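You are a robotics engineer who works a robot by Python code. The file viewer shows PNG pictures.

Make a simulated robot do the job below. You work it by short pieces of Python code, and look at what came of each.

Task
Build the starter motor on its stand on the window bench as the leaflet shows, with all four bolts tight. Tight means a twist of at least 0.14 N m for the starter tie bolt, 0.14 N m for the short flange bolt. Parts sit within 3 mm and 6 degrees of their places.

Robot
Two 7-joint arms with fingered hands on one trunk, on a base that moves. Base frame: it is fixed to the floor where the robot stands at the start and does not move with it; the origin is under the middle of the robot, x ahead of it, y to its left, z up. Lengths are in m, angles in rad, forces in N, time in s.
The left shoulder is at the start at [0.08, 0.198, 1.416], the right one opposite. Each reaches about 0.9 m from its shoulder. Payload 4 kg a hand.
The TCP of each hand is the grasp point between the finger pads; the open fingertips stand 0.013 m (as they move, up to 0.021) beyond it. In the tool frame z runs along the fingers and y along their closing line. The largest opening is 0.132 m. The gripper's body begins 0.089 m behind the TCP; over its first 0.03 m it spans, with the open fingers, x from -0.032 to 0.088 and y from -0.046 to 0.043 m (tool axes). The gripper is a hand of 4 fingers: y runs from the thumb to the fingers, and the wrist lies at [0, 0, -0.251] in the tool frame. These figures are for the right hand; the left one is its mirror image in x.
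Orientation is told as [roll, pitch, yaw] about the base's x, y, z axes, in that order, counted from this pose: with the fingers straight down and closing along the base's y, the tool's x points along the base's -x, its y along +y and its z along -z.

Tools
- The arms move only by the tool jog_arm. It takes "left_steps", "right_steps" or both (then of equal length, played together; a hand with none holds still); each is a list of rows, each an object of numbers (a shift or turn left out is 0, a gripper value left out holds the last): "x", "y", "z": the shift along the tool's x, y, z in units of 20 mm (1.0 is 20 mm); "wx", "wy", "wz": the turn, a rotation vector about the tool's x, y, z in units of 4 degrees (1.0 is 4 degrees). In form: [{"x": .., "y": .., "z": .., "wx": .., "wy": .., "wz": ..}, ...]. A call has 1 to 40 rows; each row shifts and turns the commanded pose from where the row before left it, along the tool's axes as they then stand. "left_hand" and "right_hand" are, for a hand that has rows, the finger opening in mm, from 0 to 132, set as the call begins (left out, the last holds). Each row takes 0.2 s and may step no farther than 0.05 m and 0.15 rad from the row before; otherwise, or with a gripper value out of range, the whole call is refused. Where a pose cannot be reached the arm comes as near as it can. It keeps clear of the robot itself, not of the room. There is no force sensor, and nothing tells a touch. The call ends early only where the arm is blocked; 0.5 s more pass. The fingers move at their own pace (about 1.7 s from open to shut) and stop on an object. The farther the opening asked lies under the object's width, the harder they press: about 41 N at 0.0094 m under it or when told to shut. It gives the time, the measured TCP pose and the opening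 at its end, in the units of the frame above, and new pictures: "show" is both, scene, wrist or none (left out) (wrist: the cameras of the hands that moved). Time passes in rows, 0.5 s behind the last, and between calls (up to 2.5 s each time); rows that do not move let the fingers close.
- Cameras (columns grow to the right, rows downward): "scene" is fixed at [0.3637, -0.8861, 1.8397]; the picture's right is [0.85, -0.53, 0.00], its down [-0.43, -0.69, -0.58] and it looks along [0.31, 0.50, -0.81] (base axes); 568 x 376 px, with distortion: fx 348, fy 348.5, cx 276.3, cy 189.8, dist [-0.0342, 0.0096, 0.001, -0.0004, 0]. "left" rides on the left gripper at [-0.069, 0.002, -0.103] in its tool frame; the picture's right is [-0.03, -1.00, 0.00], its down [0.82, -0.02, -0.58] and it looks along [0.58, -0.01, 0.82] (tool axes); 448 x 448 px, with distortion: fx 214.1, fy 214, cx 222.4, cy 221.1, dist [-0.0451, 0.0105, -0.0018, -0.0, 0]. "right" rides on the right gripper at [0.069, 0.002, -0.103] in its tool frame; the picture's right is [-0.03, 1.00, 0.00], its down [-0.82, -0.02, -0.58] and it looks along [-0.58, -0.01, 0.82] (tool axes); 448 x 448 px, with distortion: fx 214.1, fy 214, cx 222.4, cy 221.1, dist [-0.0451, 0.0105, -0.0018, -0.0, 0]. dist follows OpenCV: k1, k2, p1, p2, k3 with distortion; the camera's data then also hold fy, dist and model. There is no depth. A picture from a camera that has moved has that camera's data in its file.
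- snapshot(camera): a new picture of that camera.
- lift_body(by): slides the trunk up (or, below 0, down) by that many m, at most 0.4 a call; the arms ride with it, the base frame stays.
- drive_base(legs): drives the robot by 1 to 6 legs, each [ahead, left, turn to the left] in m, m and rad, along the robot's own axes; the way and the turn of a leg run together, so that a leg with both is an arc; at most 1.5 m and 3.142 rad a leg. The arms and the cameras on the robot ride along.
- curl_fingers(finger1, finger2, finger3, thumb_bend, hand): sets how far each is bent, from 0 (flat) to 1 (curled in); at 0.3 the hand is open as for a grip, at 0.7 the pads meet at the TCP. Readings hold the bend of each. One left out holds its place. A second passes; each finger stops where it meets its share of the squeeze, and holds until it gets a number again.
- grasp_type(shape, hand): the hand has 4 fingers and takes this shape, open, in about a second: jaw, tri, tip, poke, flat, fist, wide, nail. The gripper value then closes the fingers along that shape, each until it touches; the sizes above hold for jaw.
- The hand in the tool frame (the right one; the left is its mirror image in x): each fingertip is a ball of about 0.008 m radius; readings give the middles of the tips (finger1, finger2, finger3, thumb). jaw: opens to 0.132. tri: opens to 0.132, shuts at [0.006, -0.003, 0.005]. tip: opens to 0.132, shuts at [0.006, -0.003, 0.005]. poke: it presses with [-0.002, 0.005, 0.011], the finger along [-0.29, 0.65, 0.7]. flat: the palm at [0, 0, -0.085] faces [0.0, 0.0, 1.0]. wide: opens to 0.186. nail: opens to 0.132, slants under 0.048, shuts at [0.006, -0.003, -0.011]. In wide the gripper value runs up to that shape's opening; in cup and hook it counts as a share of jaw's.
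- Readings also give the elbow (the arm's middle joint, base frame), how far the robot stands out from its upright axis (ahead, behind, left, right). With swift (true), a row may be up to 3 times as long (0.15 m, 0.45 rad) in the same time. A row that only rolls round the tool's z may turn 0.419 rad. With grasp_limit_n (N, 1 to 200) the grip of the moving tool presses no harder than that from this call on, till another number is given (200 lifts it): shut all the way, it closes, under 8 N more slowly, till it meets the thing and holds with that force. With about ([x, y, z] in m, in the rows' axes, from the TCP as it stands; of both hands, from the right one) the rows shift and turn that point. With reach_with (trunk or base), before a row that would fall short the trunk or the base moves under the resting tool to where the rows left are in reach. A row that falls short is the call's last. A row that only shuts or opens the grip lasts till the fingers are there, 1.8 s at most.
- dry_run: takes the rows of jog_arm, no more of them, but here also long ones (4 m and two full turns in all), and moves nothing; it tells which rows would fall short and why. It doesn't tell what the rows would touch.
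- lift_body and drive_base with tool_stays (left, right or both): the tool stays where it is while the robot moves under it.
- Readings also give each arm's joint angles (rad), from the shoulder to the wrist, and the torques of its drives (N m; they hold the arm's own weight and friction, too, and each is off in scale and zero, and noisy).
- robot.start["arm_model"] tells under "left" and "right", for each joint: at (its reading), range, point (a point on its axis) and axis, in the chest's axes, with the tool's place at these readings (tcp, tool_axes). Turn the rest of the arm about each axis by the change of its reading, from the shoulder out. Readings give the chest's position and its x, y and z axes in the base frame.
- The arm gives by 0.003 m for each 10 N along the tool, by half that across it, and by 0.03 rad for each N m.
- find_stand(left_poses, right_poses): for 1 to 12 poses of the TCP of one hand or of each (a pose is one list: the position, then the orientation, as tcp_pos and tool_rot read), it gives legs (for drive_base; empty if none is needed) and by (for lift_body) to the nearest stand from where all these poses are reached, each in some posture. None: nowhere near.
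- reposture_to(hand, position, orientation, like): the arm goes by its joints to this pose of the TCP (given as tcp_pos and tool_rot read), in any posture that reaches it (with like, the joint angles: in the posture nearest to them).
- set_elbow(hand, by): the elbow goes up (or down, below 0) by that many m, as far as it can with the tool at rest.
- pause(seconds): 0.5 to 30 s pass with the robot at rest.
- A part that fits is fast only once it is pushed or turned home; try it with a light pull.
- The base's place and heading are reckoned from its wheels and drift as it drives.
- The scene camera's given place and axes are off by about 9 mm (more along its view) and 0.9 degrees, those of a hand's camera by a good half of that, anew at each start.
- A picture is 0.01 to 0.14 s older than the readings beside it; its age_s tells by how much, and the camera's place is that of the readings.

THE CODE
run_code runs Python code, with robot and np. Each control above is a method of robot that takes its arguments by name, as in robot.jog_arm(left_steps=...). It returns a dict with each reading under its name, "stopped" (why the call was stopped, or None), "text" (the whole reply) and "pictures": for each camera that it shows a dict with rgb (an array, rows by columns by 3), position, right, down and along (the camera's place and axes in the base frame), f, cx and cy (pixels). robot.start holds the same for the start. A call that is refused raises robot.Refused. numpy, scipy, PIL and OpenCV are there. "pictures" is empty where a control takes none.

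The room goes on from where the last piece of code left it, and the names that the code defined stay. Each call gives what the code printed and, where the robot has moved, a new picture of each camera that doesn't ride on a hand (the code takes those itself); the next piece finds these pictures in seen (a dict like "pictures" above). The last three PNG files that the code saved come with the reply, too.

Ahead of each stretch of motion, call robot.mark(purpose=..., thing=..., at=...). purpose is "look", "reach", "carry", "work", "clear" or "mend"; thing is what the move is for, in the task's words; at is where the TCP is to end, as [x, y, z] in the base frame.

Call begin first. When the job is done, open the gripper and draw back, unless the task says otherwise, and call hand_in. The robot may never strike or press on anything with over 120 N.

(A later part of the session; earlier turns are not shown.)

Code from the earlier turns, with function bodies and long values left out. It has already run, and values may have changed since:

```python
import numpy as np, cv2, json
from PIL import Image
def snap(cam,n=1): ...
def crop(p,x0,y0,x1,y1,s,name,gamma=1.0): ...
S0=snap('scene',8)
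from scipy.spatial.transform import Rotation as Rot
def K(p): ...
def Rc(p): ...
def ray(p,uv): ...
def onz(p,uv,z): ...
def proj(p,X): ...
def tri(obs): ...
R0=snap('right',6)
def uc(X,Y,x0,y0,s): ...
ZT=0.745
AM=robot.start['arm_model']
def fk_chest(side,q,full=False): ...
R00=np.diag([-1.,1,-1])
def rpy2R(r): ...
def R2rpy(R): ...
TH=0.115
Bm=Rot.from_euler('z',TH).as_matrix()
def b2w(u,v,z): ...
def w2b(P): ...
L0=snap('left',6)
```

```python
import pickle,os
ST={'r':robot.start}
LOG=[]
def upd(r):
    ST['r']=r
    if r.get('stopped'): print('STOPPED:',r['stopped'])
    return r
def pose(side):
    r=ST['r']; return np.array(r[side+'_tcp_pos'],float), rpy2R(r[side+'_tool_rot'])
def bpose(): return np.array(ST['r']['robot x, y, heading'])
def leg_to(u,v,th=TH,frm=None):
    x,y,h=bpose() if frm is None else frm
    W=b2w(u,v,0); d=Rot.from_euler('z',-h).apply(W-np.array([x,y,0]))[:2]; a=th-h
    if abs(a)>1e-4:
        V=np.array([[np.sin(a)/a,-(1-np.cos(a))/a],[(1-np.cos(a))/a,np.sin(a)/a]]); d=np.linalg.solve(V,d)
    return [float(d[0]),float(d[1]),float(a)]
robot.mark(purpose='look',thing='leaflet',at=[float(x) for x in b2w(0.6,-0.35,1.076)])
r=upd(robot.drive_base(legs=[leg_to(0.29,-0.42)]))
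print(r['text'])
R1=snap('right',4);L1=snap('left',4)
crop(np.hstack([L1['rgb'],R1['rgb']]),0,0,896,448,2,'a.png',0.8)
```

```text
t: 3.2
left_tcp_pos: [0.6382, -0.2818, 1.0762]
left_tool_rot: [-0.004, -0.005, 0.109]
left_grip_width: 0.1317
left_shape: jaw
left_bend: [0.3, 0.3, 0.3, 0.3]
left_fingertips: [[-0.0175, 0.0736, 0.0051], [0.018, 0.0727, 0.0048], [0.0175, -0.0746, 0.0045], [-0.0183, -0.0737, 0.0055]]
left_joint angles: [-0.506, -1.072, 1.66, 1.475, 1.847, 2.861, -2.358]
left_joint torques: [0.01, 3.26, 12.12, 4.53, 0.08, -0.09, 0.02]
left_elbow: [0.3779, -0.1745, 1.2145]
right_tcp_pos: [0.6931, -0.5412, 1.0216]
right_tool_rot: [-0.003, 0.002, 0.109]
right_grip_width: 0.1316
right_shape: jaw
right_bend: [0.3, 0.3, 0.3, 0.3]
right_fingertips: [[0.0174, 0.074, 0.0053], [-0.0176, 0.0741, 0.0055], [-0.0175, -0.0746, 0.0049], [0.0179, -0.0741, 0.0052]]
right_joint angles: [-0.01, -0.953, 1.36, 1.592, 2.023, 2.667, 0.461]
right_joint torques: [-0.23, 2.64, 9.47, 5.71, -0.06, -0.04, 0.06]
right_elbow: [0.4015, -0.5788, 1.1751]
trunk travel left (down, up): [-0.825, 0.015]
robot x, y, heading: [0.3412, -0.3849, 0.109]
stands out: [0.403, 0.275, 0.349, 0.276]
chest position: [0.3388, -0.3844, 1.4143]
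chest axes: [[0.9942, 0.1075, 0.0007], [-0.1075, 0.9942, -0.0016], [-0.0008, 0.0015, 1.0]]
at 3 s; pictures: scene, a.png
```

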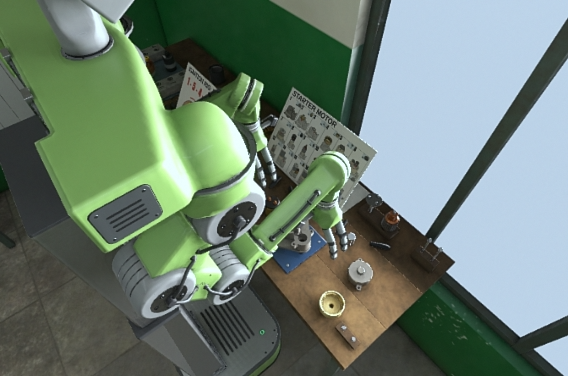

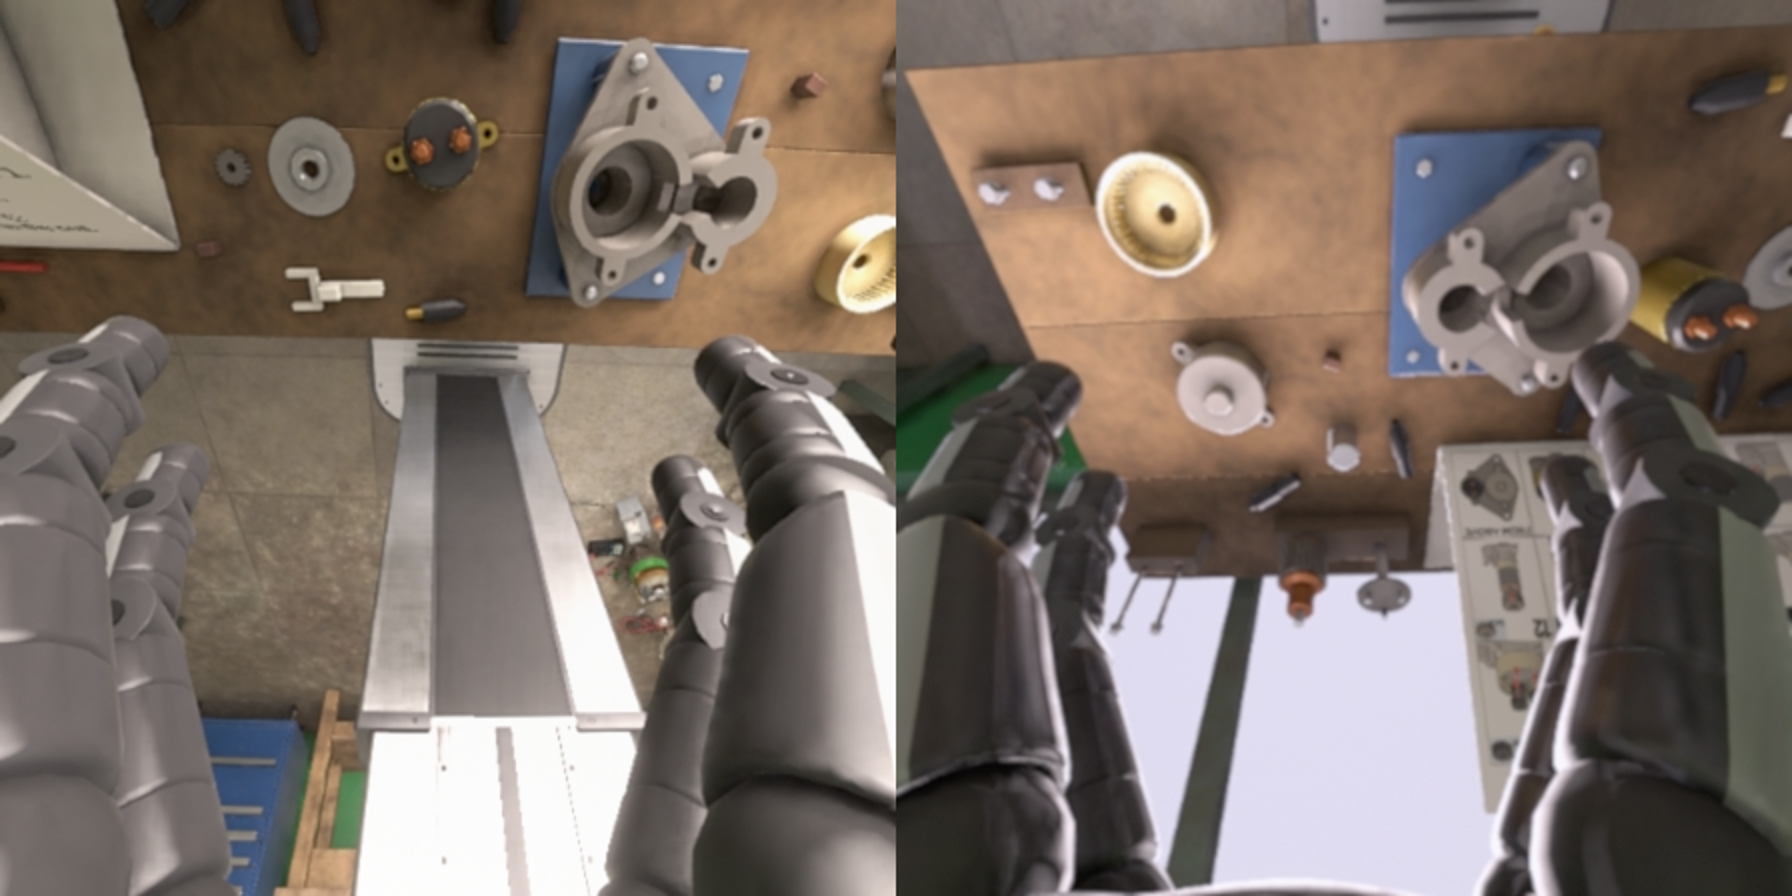

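```python
def onplane(p,uv,n,P0):
    o,d=ray(p,uv); return o+d*((np.array(P0)-o)@n)/(d@n)
for uv,v in [((292.7,86.5),-0.123),((377,151.5),-0.546)]:
    print(w2b(onplane(S0,uv,Bm[:,1],b2w(0,v,0))))
print('BR from right cam',w2b(onz(R1,(271,223.5),ZT)))
print('corner from right cam',w2b(onz(R1,(5,35.5),ZT)))
print('ign br from left cam',w2b(onz(L1,(89,124),ZT)), w2b(onz(S0,(221.6,184),ZT)))
for n,a,b in [('bolt',(590,292),(1577,168)),('ear',(651,103),(1553,378)),('ear2',(611,274),(1596,218)),('ear3',(710,263),(1470,242)),('plateNL',(527,295),(1602,128)),('plateNR',(675,299),(1396,132)),('plateFR',(748,48),(1391,376)),('ringhole',(862,261),(1166,214))]:
    X,e=tri([(L1,uc(*a,0,0,2)),(R1,uc(b[0]-896,b[1],0,0,2))]); print(n,w2b(X),e)

PICS={}
def shot(side,name=None,n=4):
    p=snap(side,n); P,R=pose(side); p['P']=P;p['R']=R;p['side']=side;p['base']=bpose(); p['q']=np.array(ST['r'][side+'_joint angles']); p['tips']=np.array(ST['r'][side+'_fingertips'])
    name=name or f'{side[0]}{len(PICS)}'; PICS[name]=p; p['name']=name
    return p
shot('left','L1');shot('right','R1')
def slerpR(A,B,t): return A@Rot.from_rotvec(Rot.from_matrix(A.T@B).as_rotvec()*t).as_matrix()
def dense(wps,blend=0.04,n=60):
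    # wps: list of (P,R); straight pieces with rounded corners
    Ps=[];Rs=[]
    def lerp(a,b,t): return (a[0]+(b[0]-a[0])*t, slerpR(a[1],b[1],t))
    def dist(a,b): return max(np.linalg.norm(a[0]-b[0]),0.25*Rot.from_matrix(a[1].T@b[1]).magnitude(),1e-9)
    cur=wps[0]; out=[cur]
    for i in range(1,len(wps)):
        if i<len(wps)-1:
            bl=blend[i-1] if hasattr(blend,'__len__') else blend
            ta=min(0.5,bl/dist(wps[i-1],wps[i])); tb=min(0.5,bl/dist(wps[i],wps[i+1]))
            A=lerp(wps[i],wps[i-1],ta);C=lerp(wps[i],wps[i+1],tb)
            out+=[lerp(cur,A,t) for t in np.linspace(0,1,n)[1:]]
            out+=[lerp(lerp(A,wps[i],t),lerp(wps[i],C,t),t) for t in np.linspace(0,1,n//2)[1:]]
            cur=C
        else: out+=[lerp(cur,wps[i],t) for t in np.linspace(0,1,n)[1:]]
    return out
def sample(wps,v=0.04,w=0.14,blend=0.04,ramp=2.0,nrows=None):
    D=dense(wps,blend)
    c=[0]
    for a,b in zip(D[:-1],D[1:]):
        c.append(c[-1]+max(np.linalg.norm(a[0]-b[0])/v,Rot.from_matrix(a[1].T@b[1]).magnitude()/w,1e-9))
    c=np.array(c);L=c[-1]
    N=1
    while True:
        k=np.arange(N)+0.5; s=np.minimum(1,np.minimum(k,N-k)/ramp) if ramp>0 else np.ones(N)
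        if s.sum()>=L and (nrows is None or N>=nrows): break
        N+=1
    cs=np.cumsum(s)/s.sum()*L; out=[]
    for x in cs:
        i=min(np.searchsorted(c,x),len(c)-1); i=max(i,1); t=np.clip((x-c[i-1])/(c[i]-c[i-1]),0,1)
        out.append((D[i-1][0]+(D[i][0]-D[i-1][0])*t,slerpR(D[i-1][1],D[i][1],t)))
    return out
def torows(start,seq):
    rows=[];P,R=start
    for Q,S in seq:
        d=R.T@(Q-P)/0.02; w=Rot.from_matrix(R.T@S).as_rotvec()/np.radians(4)
        rows.append({k:float(round(x,5)) for k,x in zip(['x','y','z','wx','wy','wz'],np.r_[d,w])}); P,R=Q,S
    return rows
def toolR(yaw=0,tilt=0,roll=0,side='right'):
    # yaw 0: camera on the robot's side looking along bench depth; tilt>0: fingers lean away from the camera side
    M=Rot.from_euler('z',TH+yaw).as_matrix()@Rot.from_euler('y',-tilt).as_matrix()@Rot.from_euler('x',roll).as_matrix()@R00
    return M if side=='right' else M@np.diag([-1.,-1,1])
def dry(side,wps,start=None,**kw):
    start=start or pose(side)
    seq=sample([start]+wps,**kw); rows=torows(pose(side),seq)
    print(len(rows),'rows:',robot.dry_run(**{side+'_steps':rows[:40]})['text'].split('\n')[0])
Lc=np.array([0.895,0,0.885]); nl=np.array([-0.89,0,0.456])
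def viewpose(v,d=0.19):
    R=toolR(0,np.radians(27),side='left'); cam=Lc+nl*d; cam[1]=v
    return (b2w(*cam)-R@np.array([-0.069,0.002,-0.103]),R)
VP=viewpose(-0.2); print(w2b(VP[0]))
mid=(b2w(0.70,-0.27,1.03),toolR(np.radians(-85),np.radians(8),side='left'))
print(R2rpy(mid[1]))
dry('left',[mid,VP],blend=0.3)
```

```text
[ 0.9708 -0.123   1.0124]
[ 0.9591 -0.546   1.0289]
BR from right cam [ 0.8354 -0.5185  0.745 ]
corner from right cam [ 0.5009 -0.9179  0.745 ]
ign br from left cam [ 0.5873 -0.101   0.745 ] [ 0.5967 -0.1511  0.745 ]
bolt [ 0.5722 -0.475   0.8235] [array([-0.5,  0.8]), array([-0.8,  1.3])]
ear [ 0.6944 -0.4756  0.862 ] [array([-1. ,  1.5]), array([-0.7,  1.1])]
ear2 [ 0.5951 -0.475   0.8602] [array([-0.7,  1.2]), array([-1.1,  1.6])]
ear3 [ 0.6057 -0.5448  0.8611] [array([-0.6,  0.7]), array([-0.5,  1. ])]
plateNL [ 0.5513 -0.4353  0.7629] [array([-0.3,  0.7]), array([-0.7,  1.1])]
plateNR [ 0.5515 -0.5796  0.7652] [array([-0.6,  0.9]), array([-0.6,  1.6])]
plateFR [ 0.7374 -0.5765  0.7652] [array([-0.5,  0.6]), array([-0.2,  0.4])]
ringhole [ 0.5944 -0.7514  0.7632] [array([ 0.5, -0.4]), array([ 0.2, -0.5])]
[ 0.8341 -0.198   0.9112]
[0.     0.1396 1.7731]
25 rows: every row is in reach
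at 3 s; pictures: scene
```

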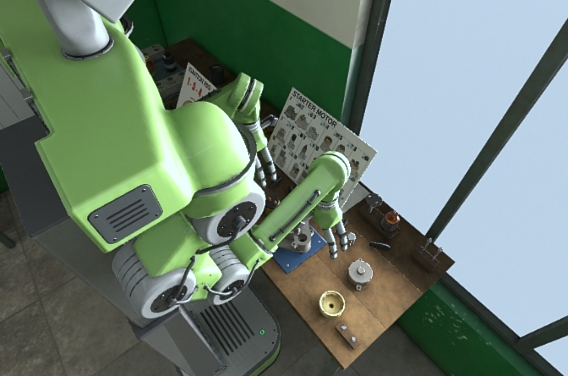

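```python
def run(side,rows,hand=None,**kw):
    r=None
    for i in range(0,len(rows),40):
        a={side+'_steps':rows[i:i+40]}
        if hand is not None and i==0: a[side+'_hand']=float(hand)
        r=upd(robot.jog_arm(**a,**kw))
        if r['stopped']: break
    return r
def err(side,tg):
    P,R=pose(side); return w2b(P-tg[0])*1000, np.degrees(w2b(Rot.from_matrix(R@tg[1].T).as_rotvec()))
def move(side,wps,hand=None,v=0.04,w=0.14,blend=0.04,ramp=2.0,nrows=None,quiet=False,**kw):
    start=pose(side); seq=sample([start]+list(wps),v=v,w=w,blend=blend,ramp=ramp,nrows=nrows)
    r=run(side,torows(start,seq),hand,**kw)
    e=err(side,wps[-1])
    if not quiet: print(side,len(seq),'rows; at',w2b(pose(side)[0]),'err mm',e[0].round(1),'deg',e[1].round(2),'grip',r[side+'_grip_width'],'q',r[side+'_joint angles'])
    return r
def mark(purpose,thing,at): robot.mark(purpose=purpose,thing=thing,at=[round(float(x),4) for x in at])
VP=viewpose(-0.43,0.195)
mid=(b2w(0.70,-0.37,1.03),toolR(np.radians(-85),np.radians(8),side='left'))
mark('look','leaflet',VP[0])
r=move('left',[mid,VP],blend=0.3)
A1=shot('left','A1',6)
crop(cv2.rotate(A1['rgb'],cv2.ROTATE_180),0,0,448,448,3,'a.png')
```

```text
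left 25 rows; at [ 0.8305 -0.4288  0.9134] err mm [ 0.8 -0.8 -0.1] deg [ 0.1   0.24 -0.43] grip 0.1317 q [-0.529, -0.024, 0.396, 1.421, 2.403, 1.66, 1.597]
at 9 s; pictures: scene, a.png
```

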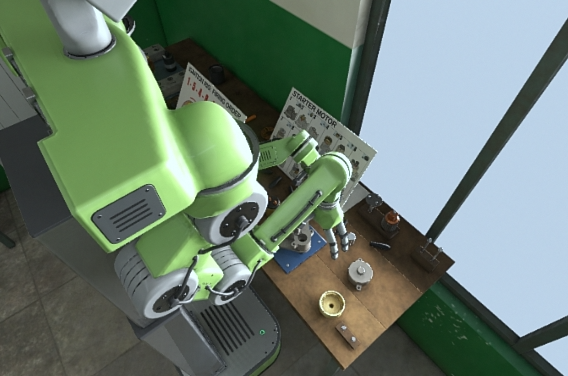

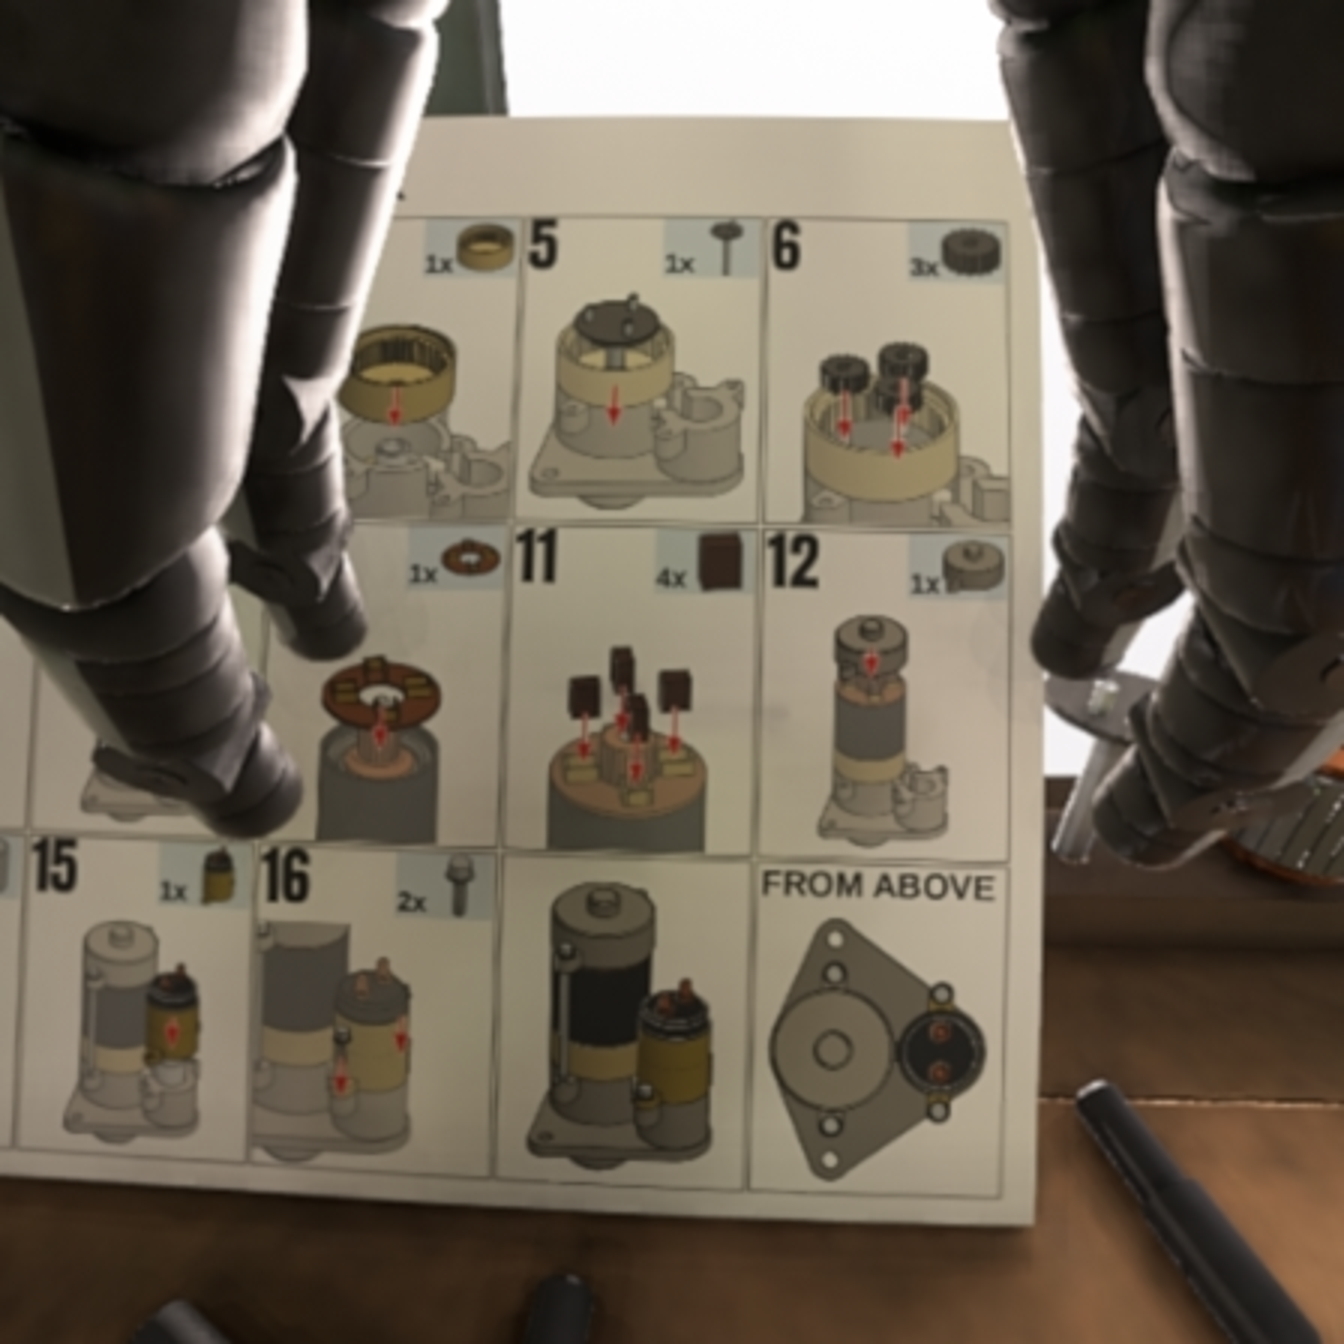

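```python
def sharp(a,sig=1.0,amt=1.2):
    a=a.astype(np.float32); b=cv2.GaussianBlur(a,(0,0),sig); return np.clip(a+amt*(a-b),0,255).astype(np.uint8)
def stretch(a,lo=0.5,hi=99.5,g=0.8):
    l,h=np.percentile(a,[lo,hi]); return (255*np.clip((a.astype(float)-l)/(h-l),0,1)**g).astype(np.uint8)
def zoom(a,x0,y0,x1,y1,s,name=None,g=0.8,amt=1.0):
    a=a['rgb'] if isinstance(a,dict) else a
    c=stretch(sharp(a,1.0,amt)[y0:y1,x0:x1],g=g)
    im=Image.fromarray(c).resize((int((x1-x0)*s),int((y1-y0)*s)),Image.LANCZOS)
    if name: im.save(name)
    return im
A1=shot('left','A1',16)
a=cv2.rotate(A1['rgb'],cv2.ROTATE_180)
zoom(a,110,68,340,178,7,'a.png');zoom(a,95,172,340,288,7,'b.png');zoom(a,80,280,340,400,7,'c.png')
```

```text
at 9 s; pictures: a.png, b.png, c.png
```

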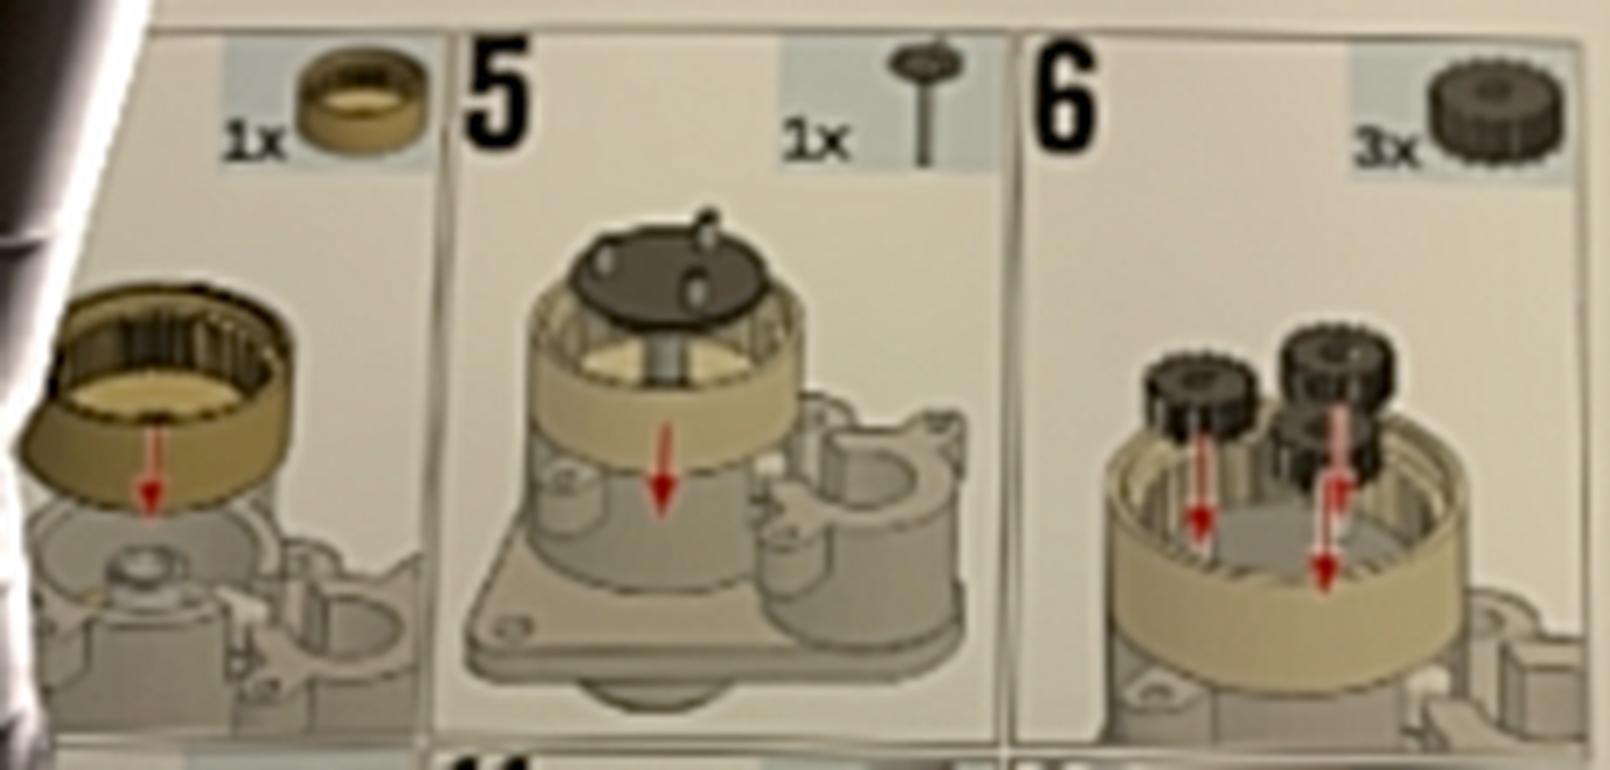

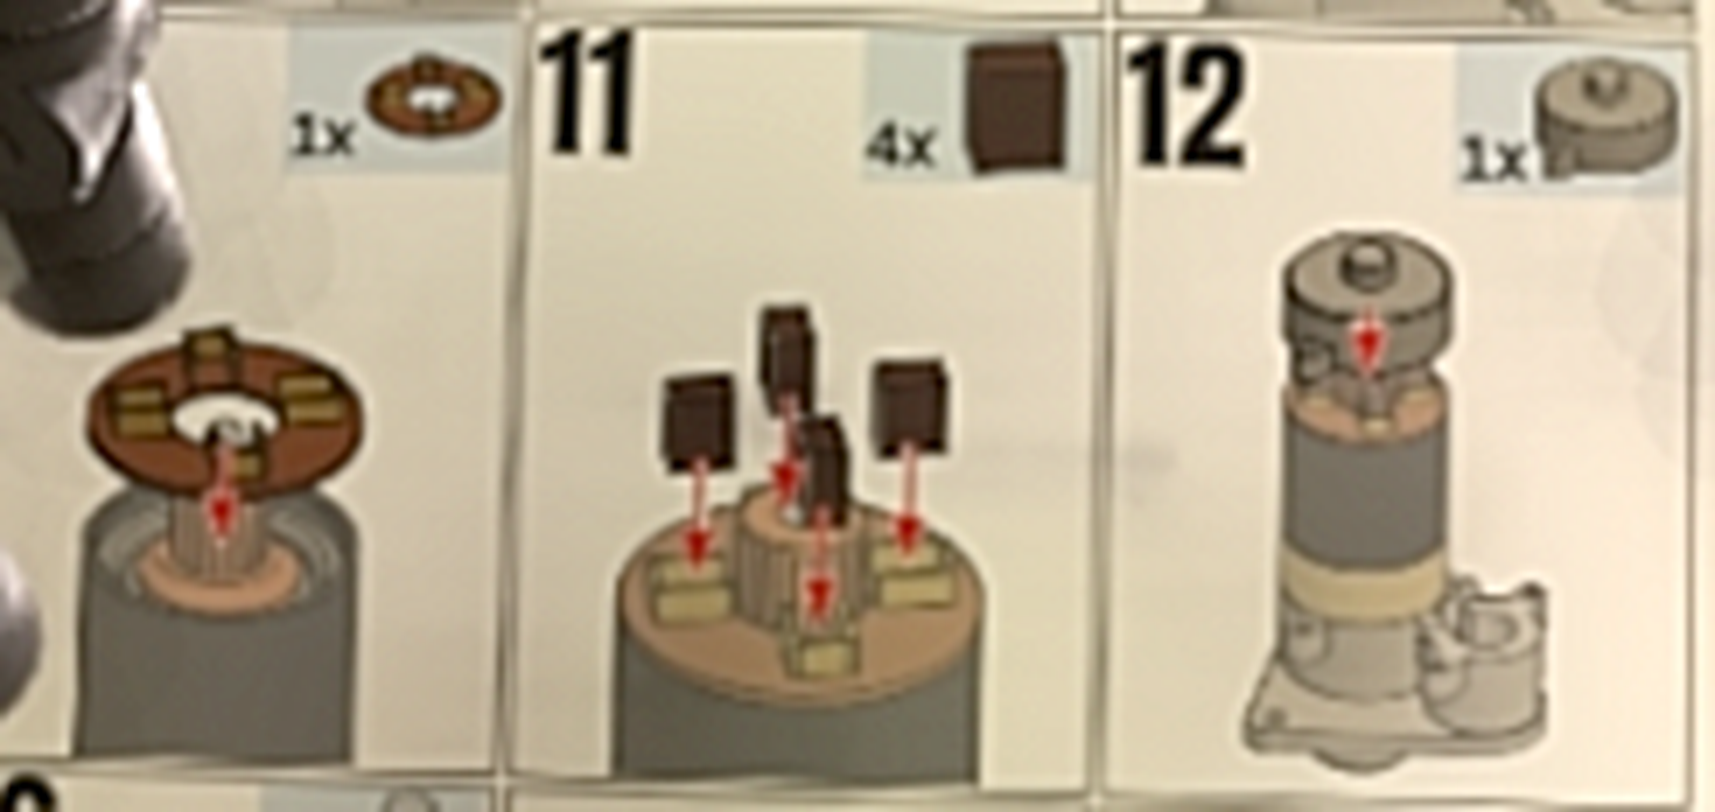

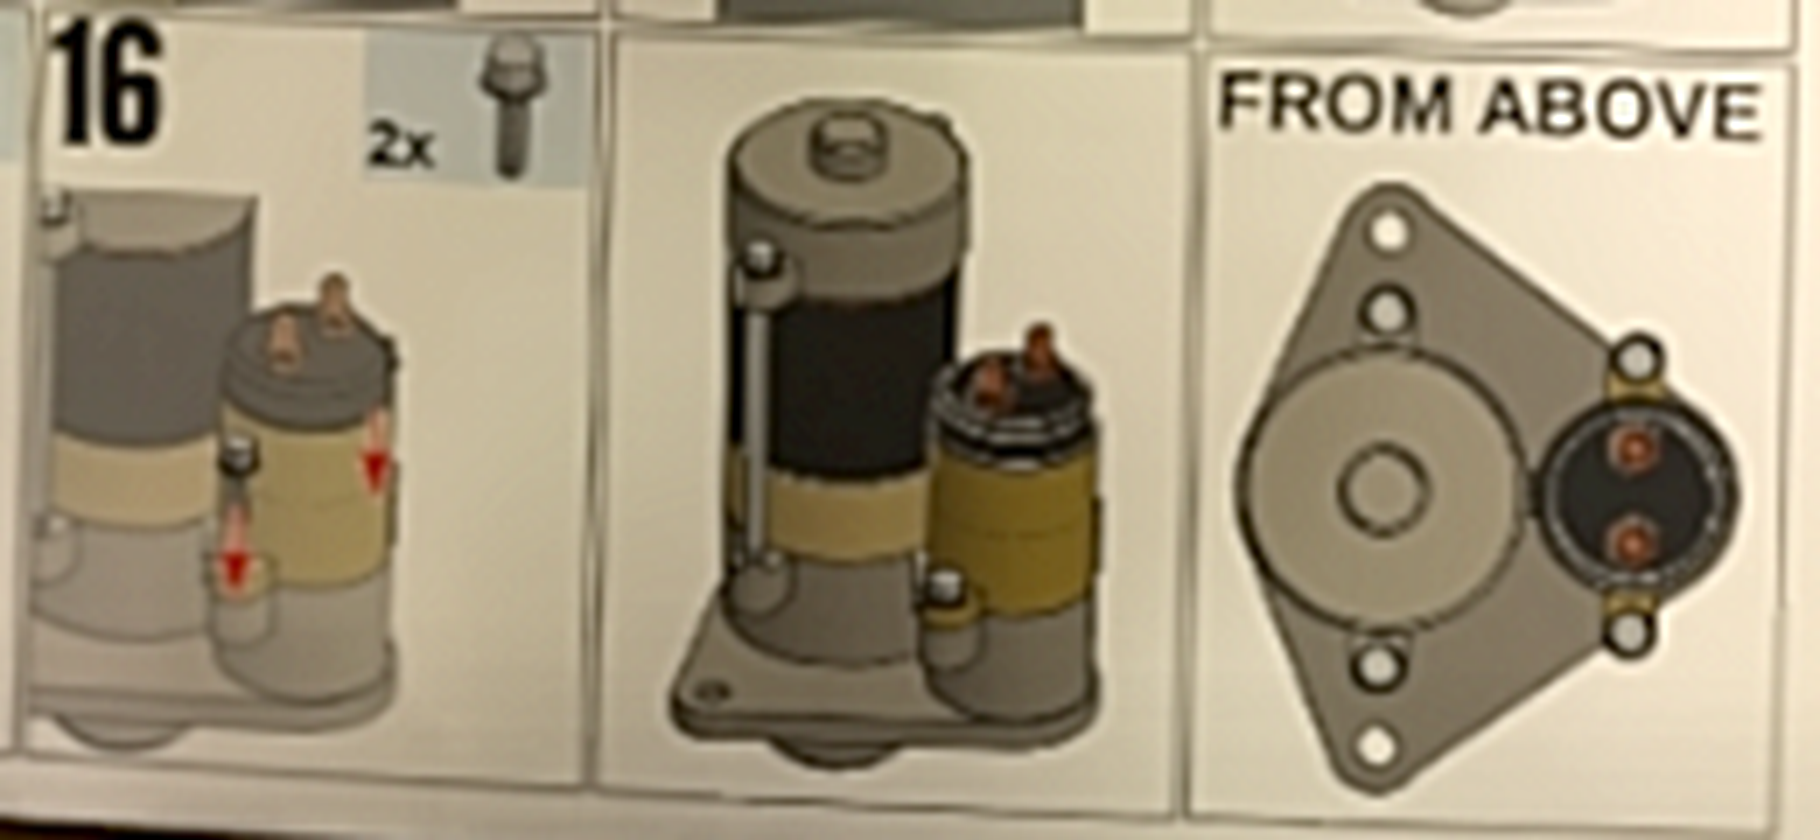

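```python
VP=viewpose(-0.305,0.195)
mark('look','leaflet',VP[0])
r=move('left',[VP])
A2=shot('left','A2',16)
a=cv2.rotate(A2['rgb'],cv2.ROTATE_180)
crop(a,0,0,448,448,2,'d.png')
zoom(a,115,62,335,178,7,'a.png');zoom(a,105,168,345,288,7,'b.png');zoom(a,30,272,340,400,6,'c.png')
```

```text
left 6 rows; at [ 0.8279 -0.3024  0.9119] err mm [-1.8  0.6 -1.6] deg [0.1  0.36 0.2 ] grip 0.1317 q [-0.215, -0.194, 0.435, 1.578, 2.552, 1.628, 1.306]
at 11 s; pictures: scene, a.png, b.png, c.png
```

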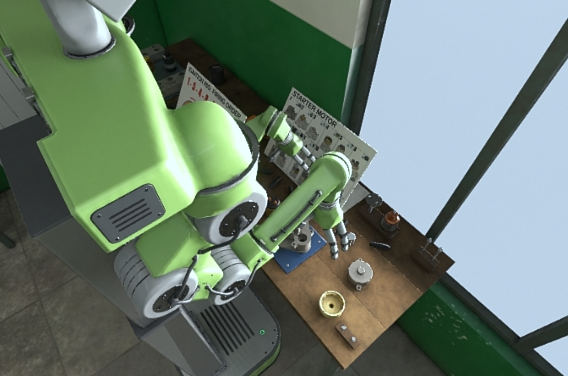

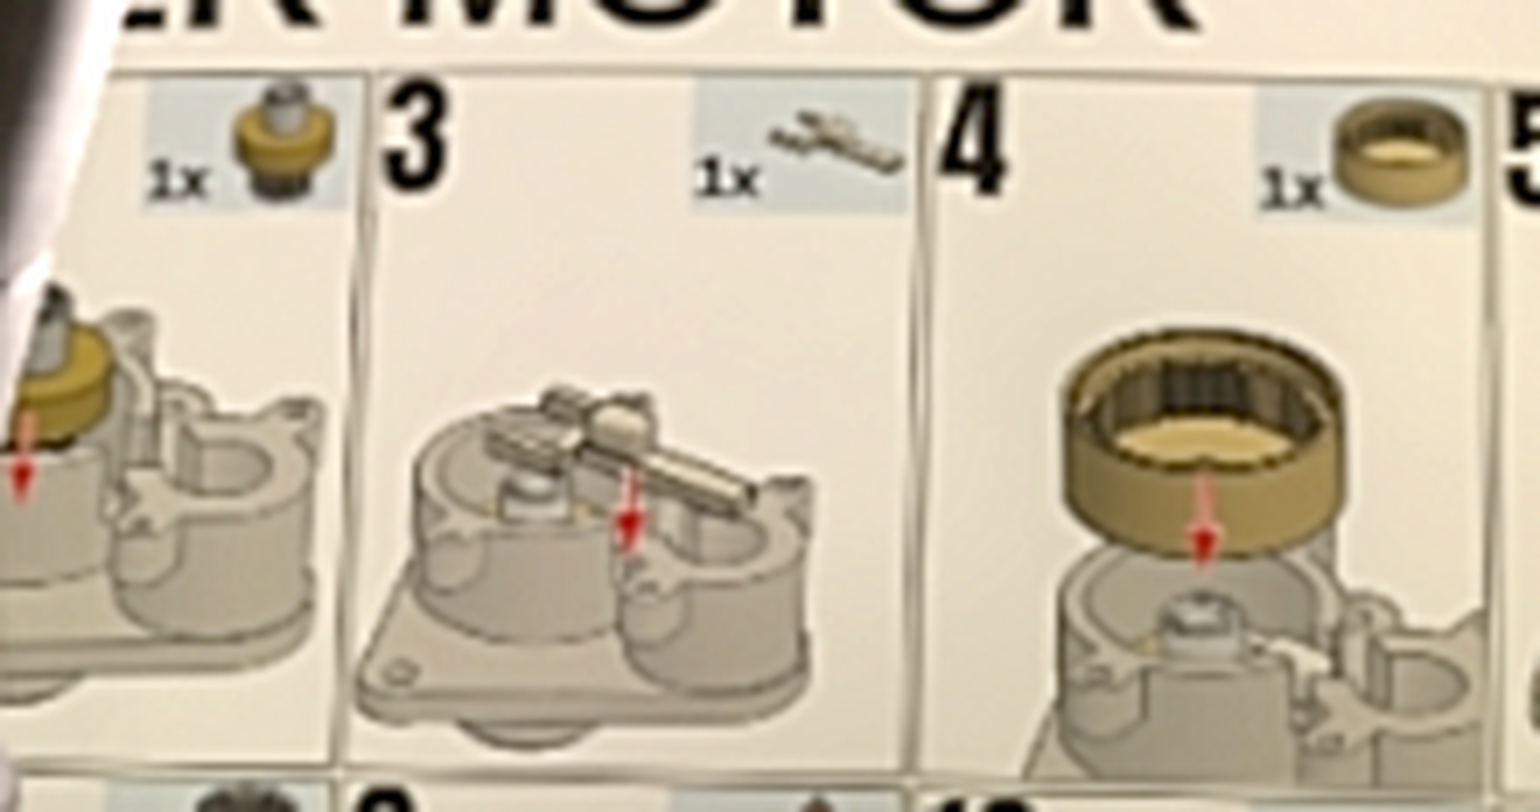

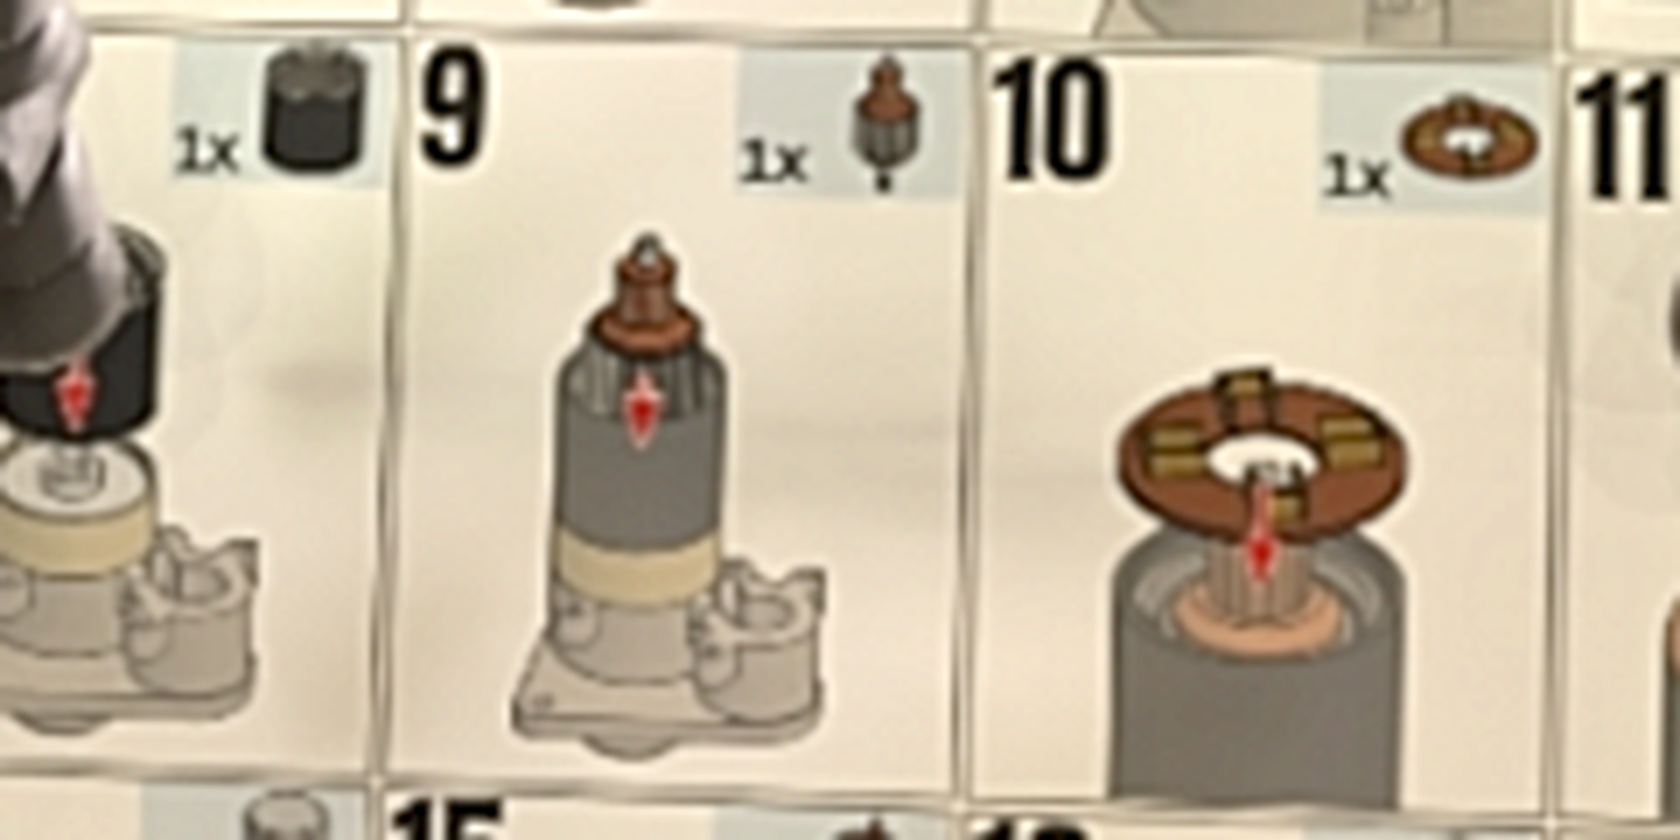

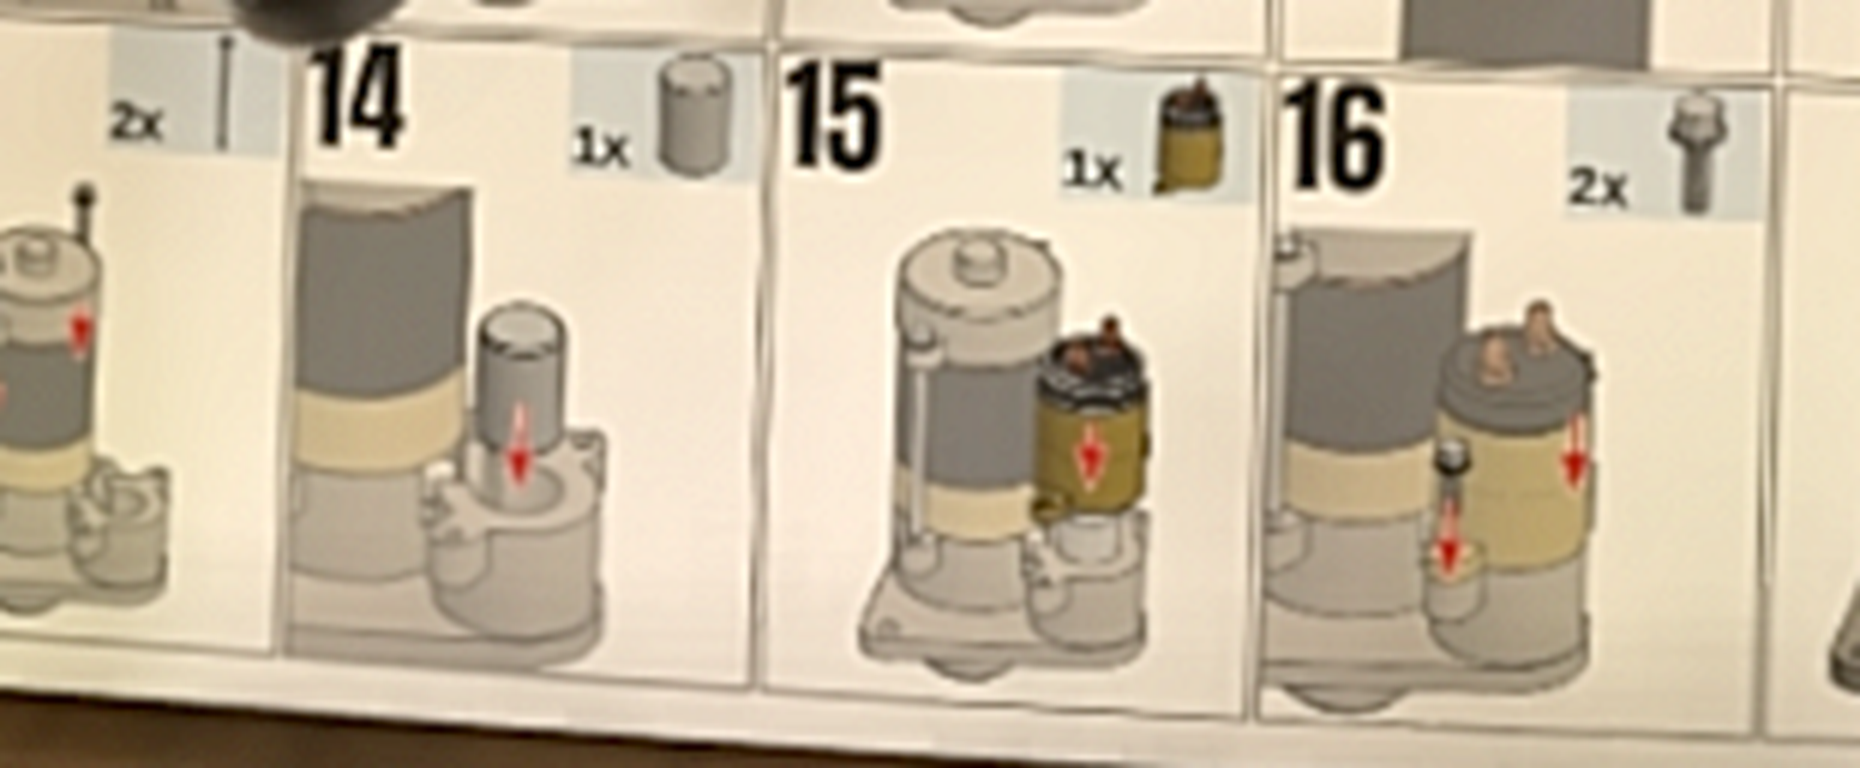

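View /workdir/runs/start0/d.png

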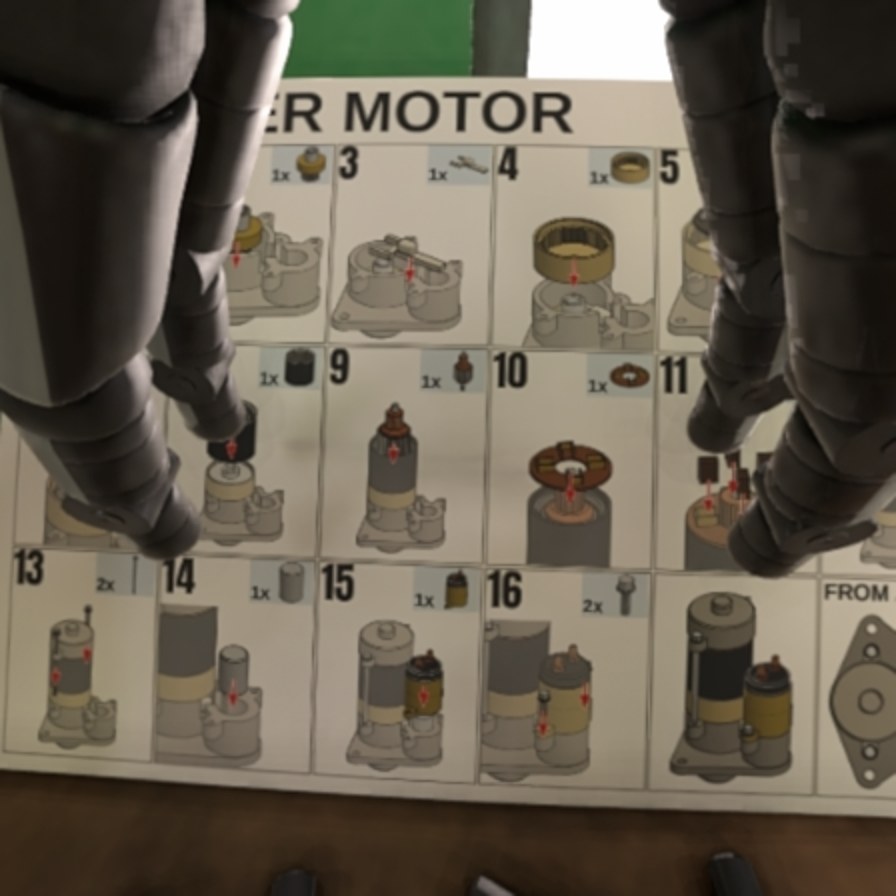

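```python
VP=viewpose(-0.2,0.19)
mark('look','leaflet',VP[0])
r=move('left',[VP])
A3=shot('left','A3',16)
a=cv2.rotate(A3['rgb'],cv2.ROTATE_180)
zoom(a,115,60,335,178,7,'a.png');zoom(a,105,165,345,285,7,'b.png');crop(a,0,0,448,448,3,'c.png',0.7)
```

```text
left 5 rows; at [ 0.8345 -0.1984  0.9117] err mm [ 0.4 -0.4  0.5] deg [ 0.05 -0.33  0.06] grip 0.1317 q [0.087, -0.204, 0.438, 1.58, 2.705, 1.595, 1.018]
at 13 s; pictures: scene, a.png, b.png, c.png
```

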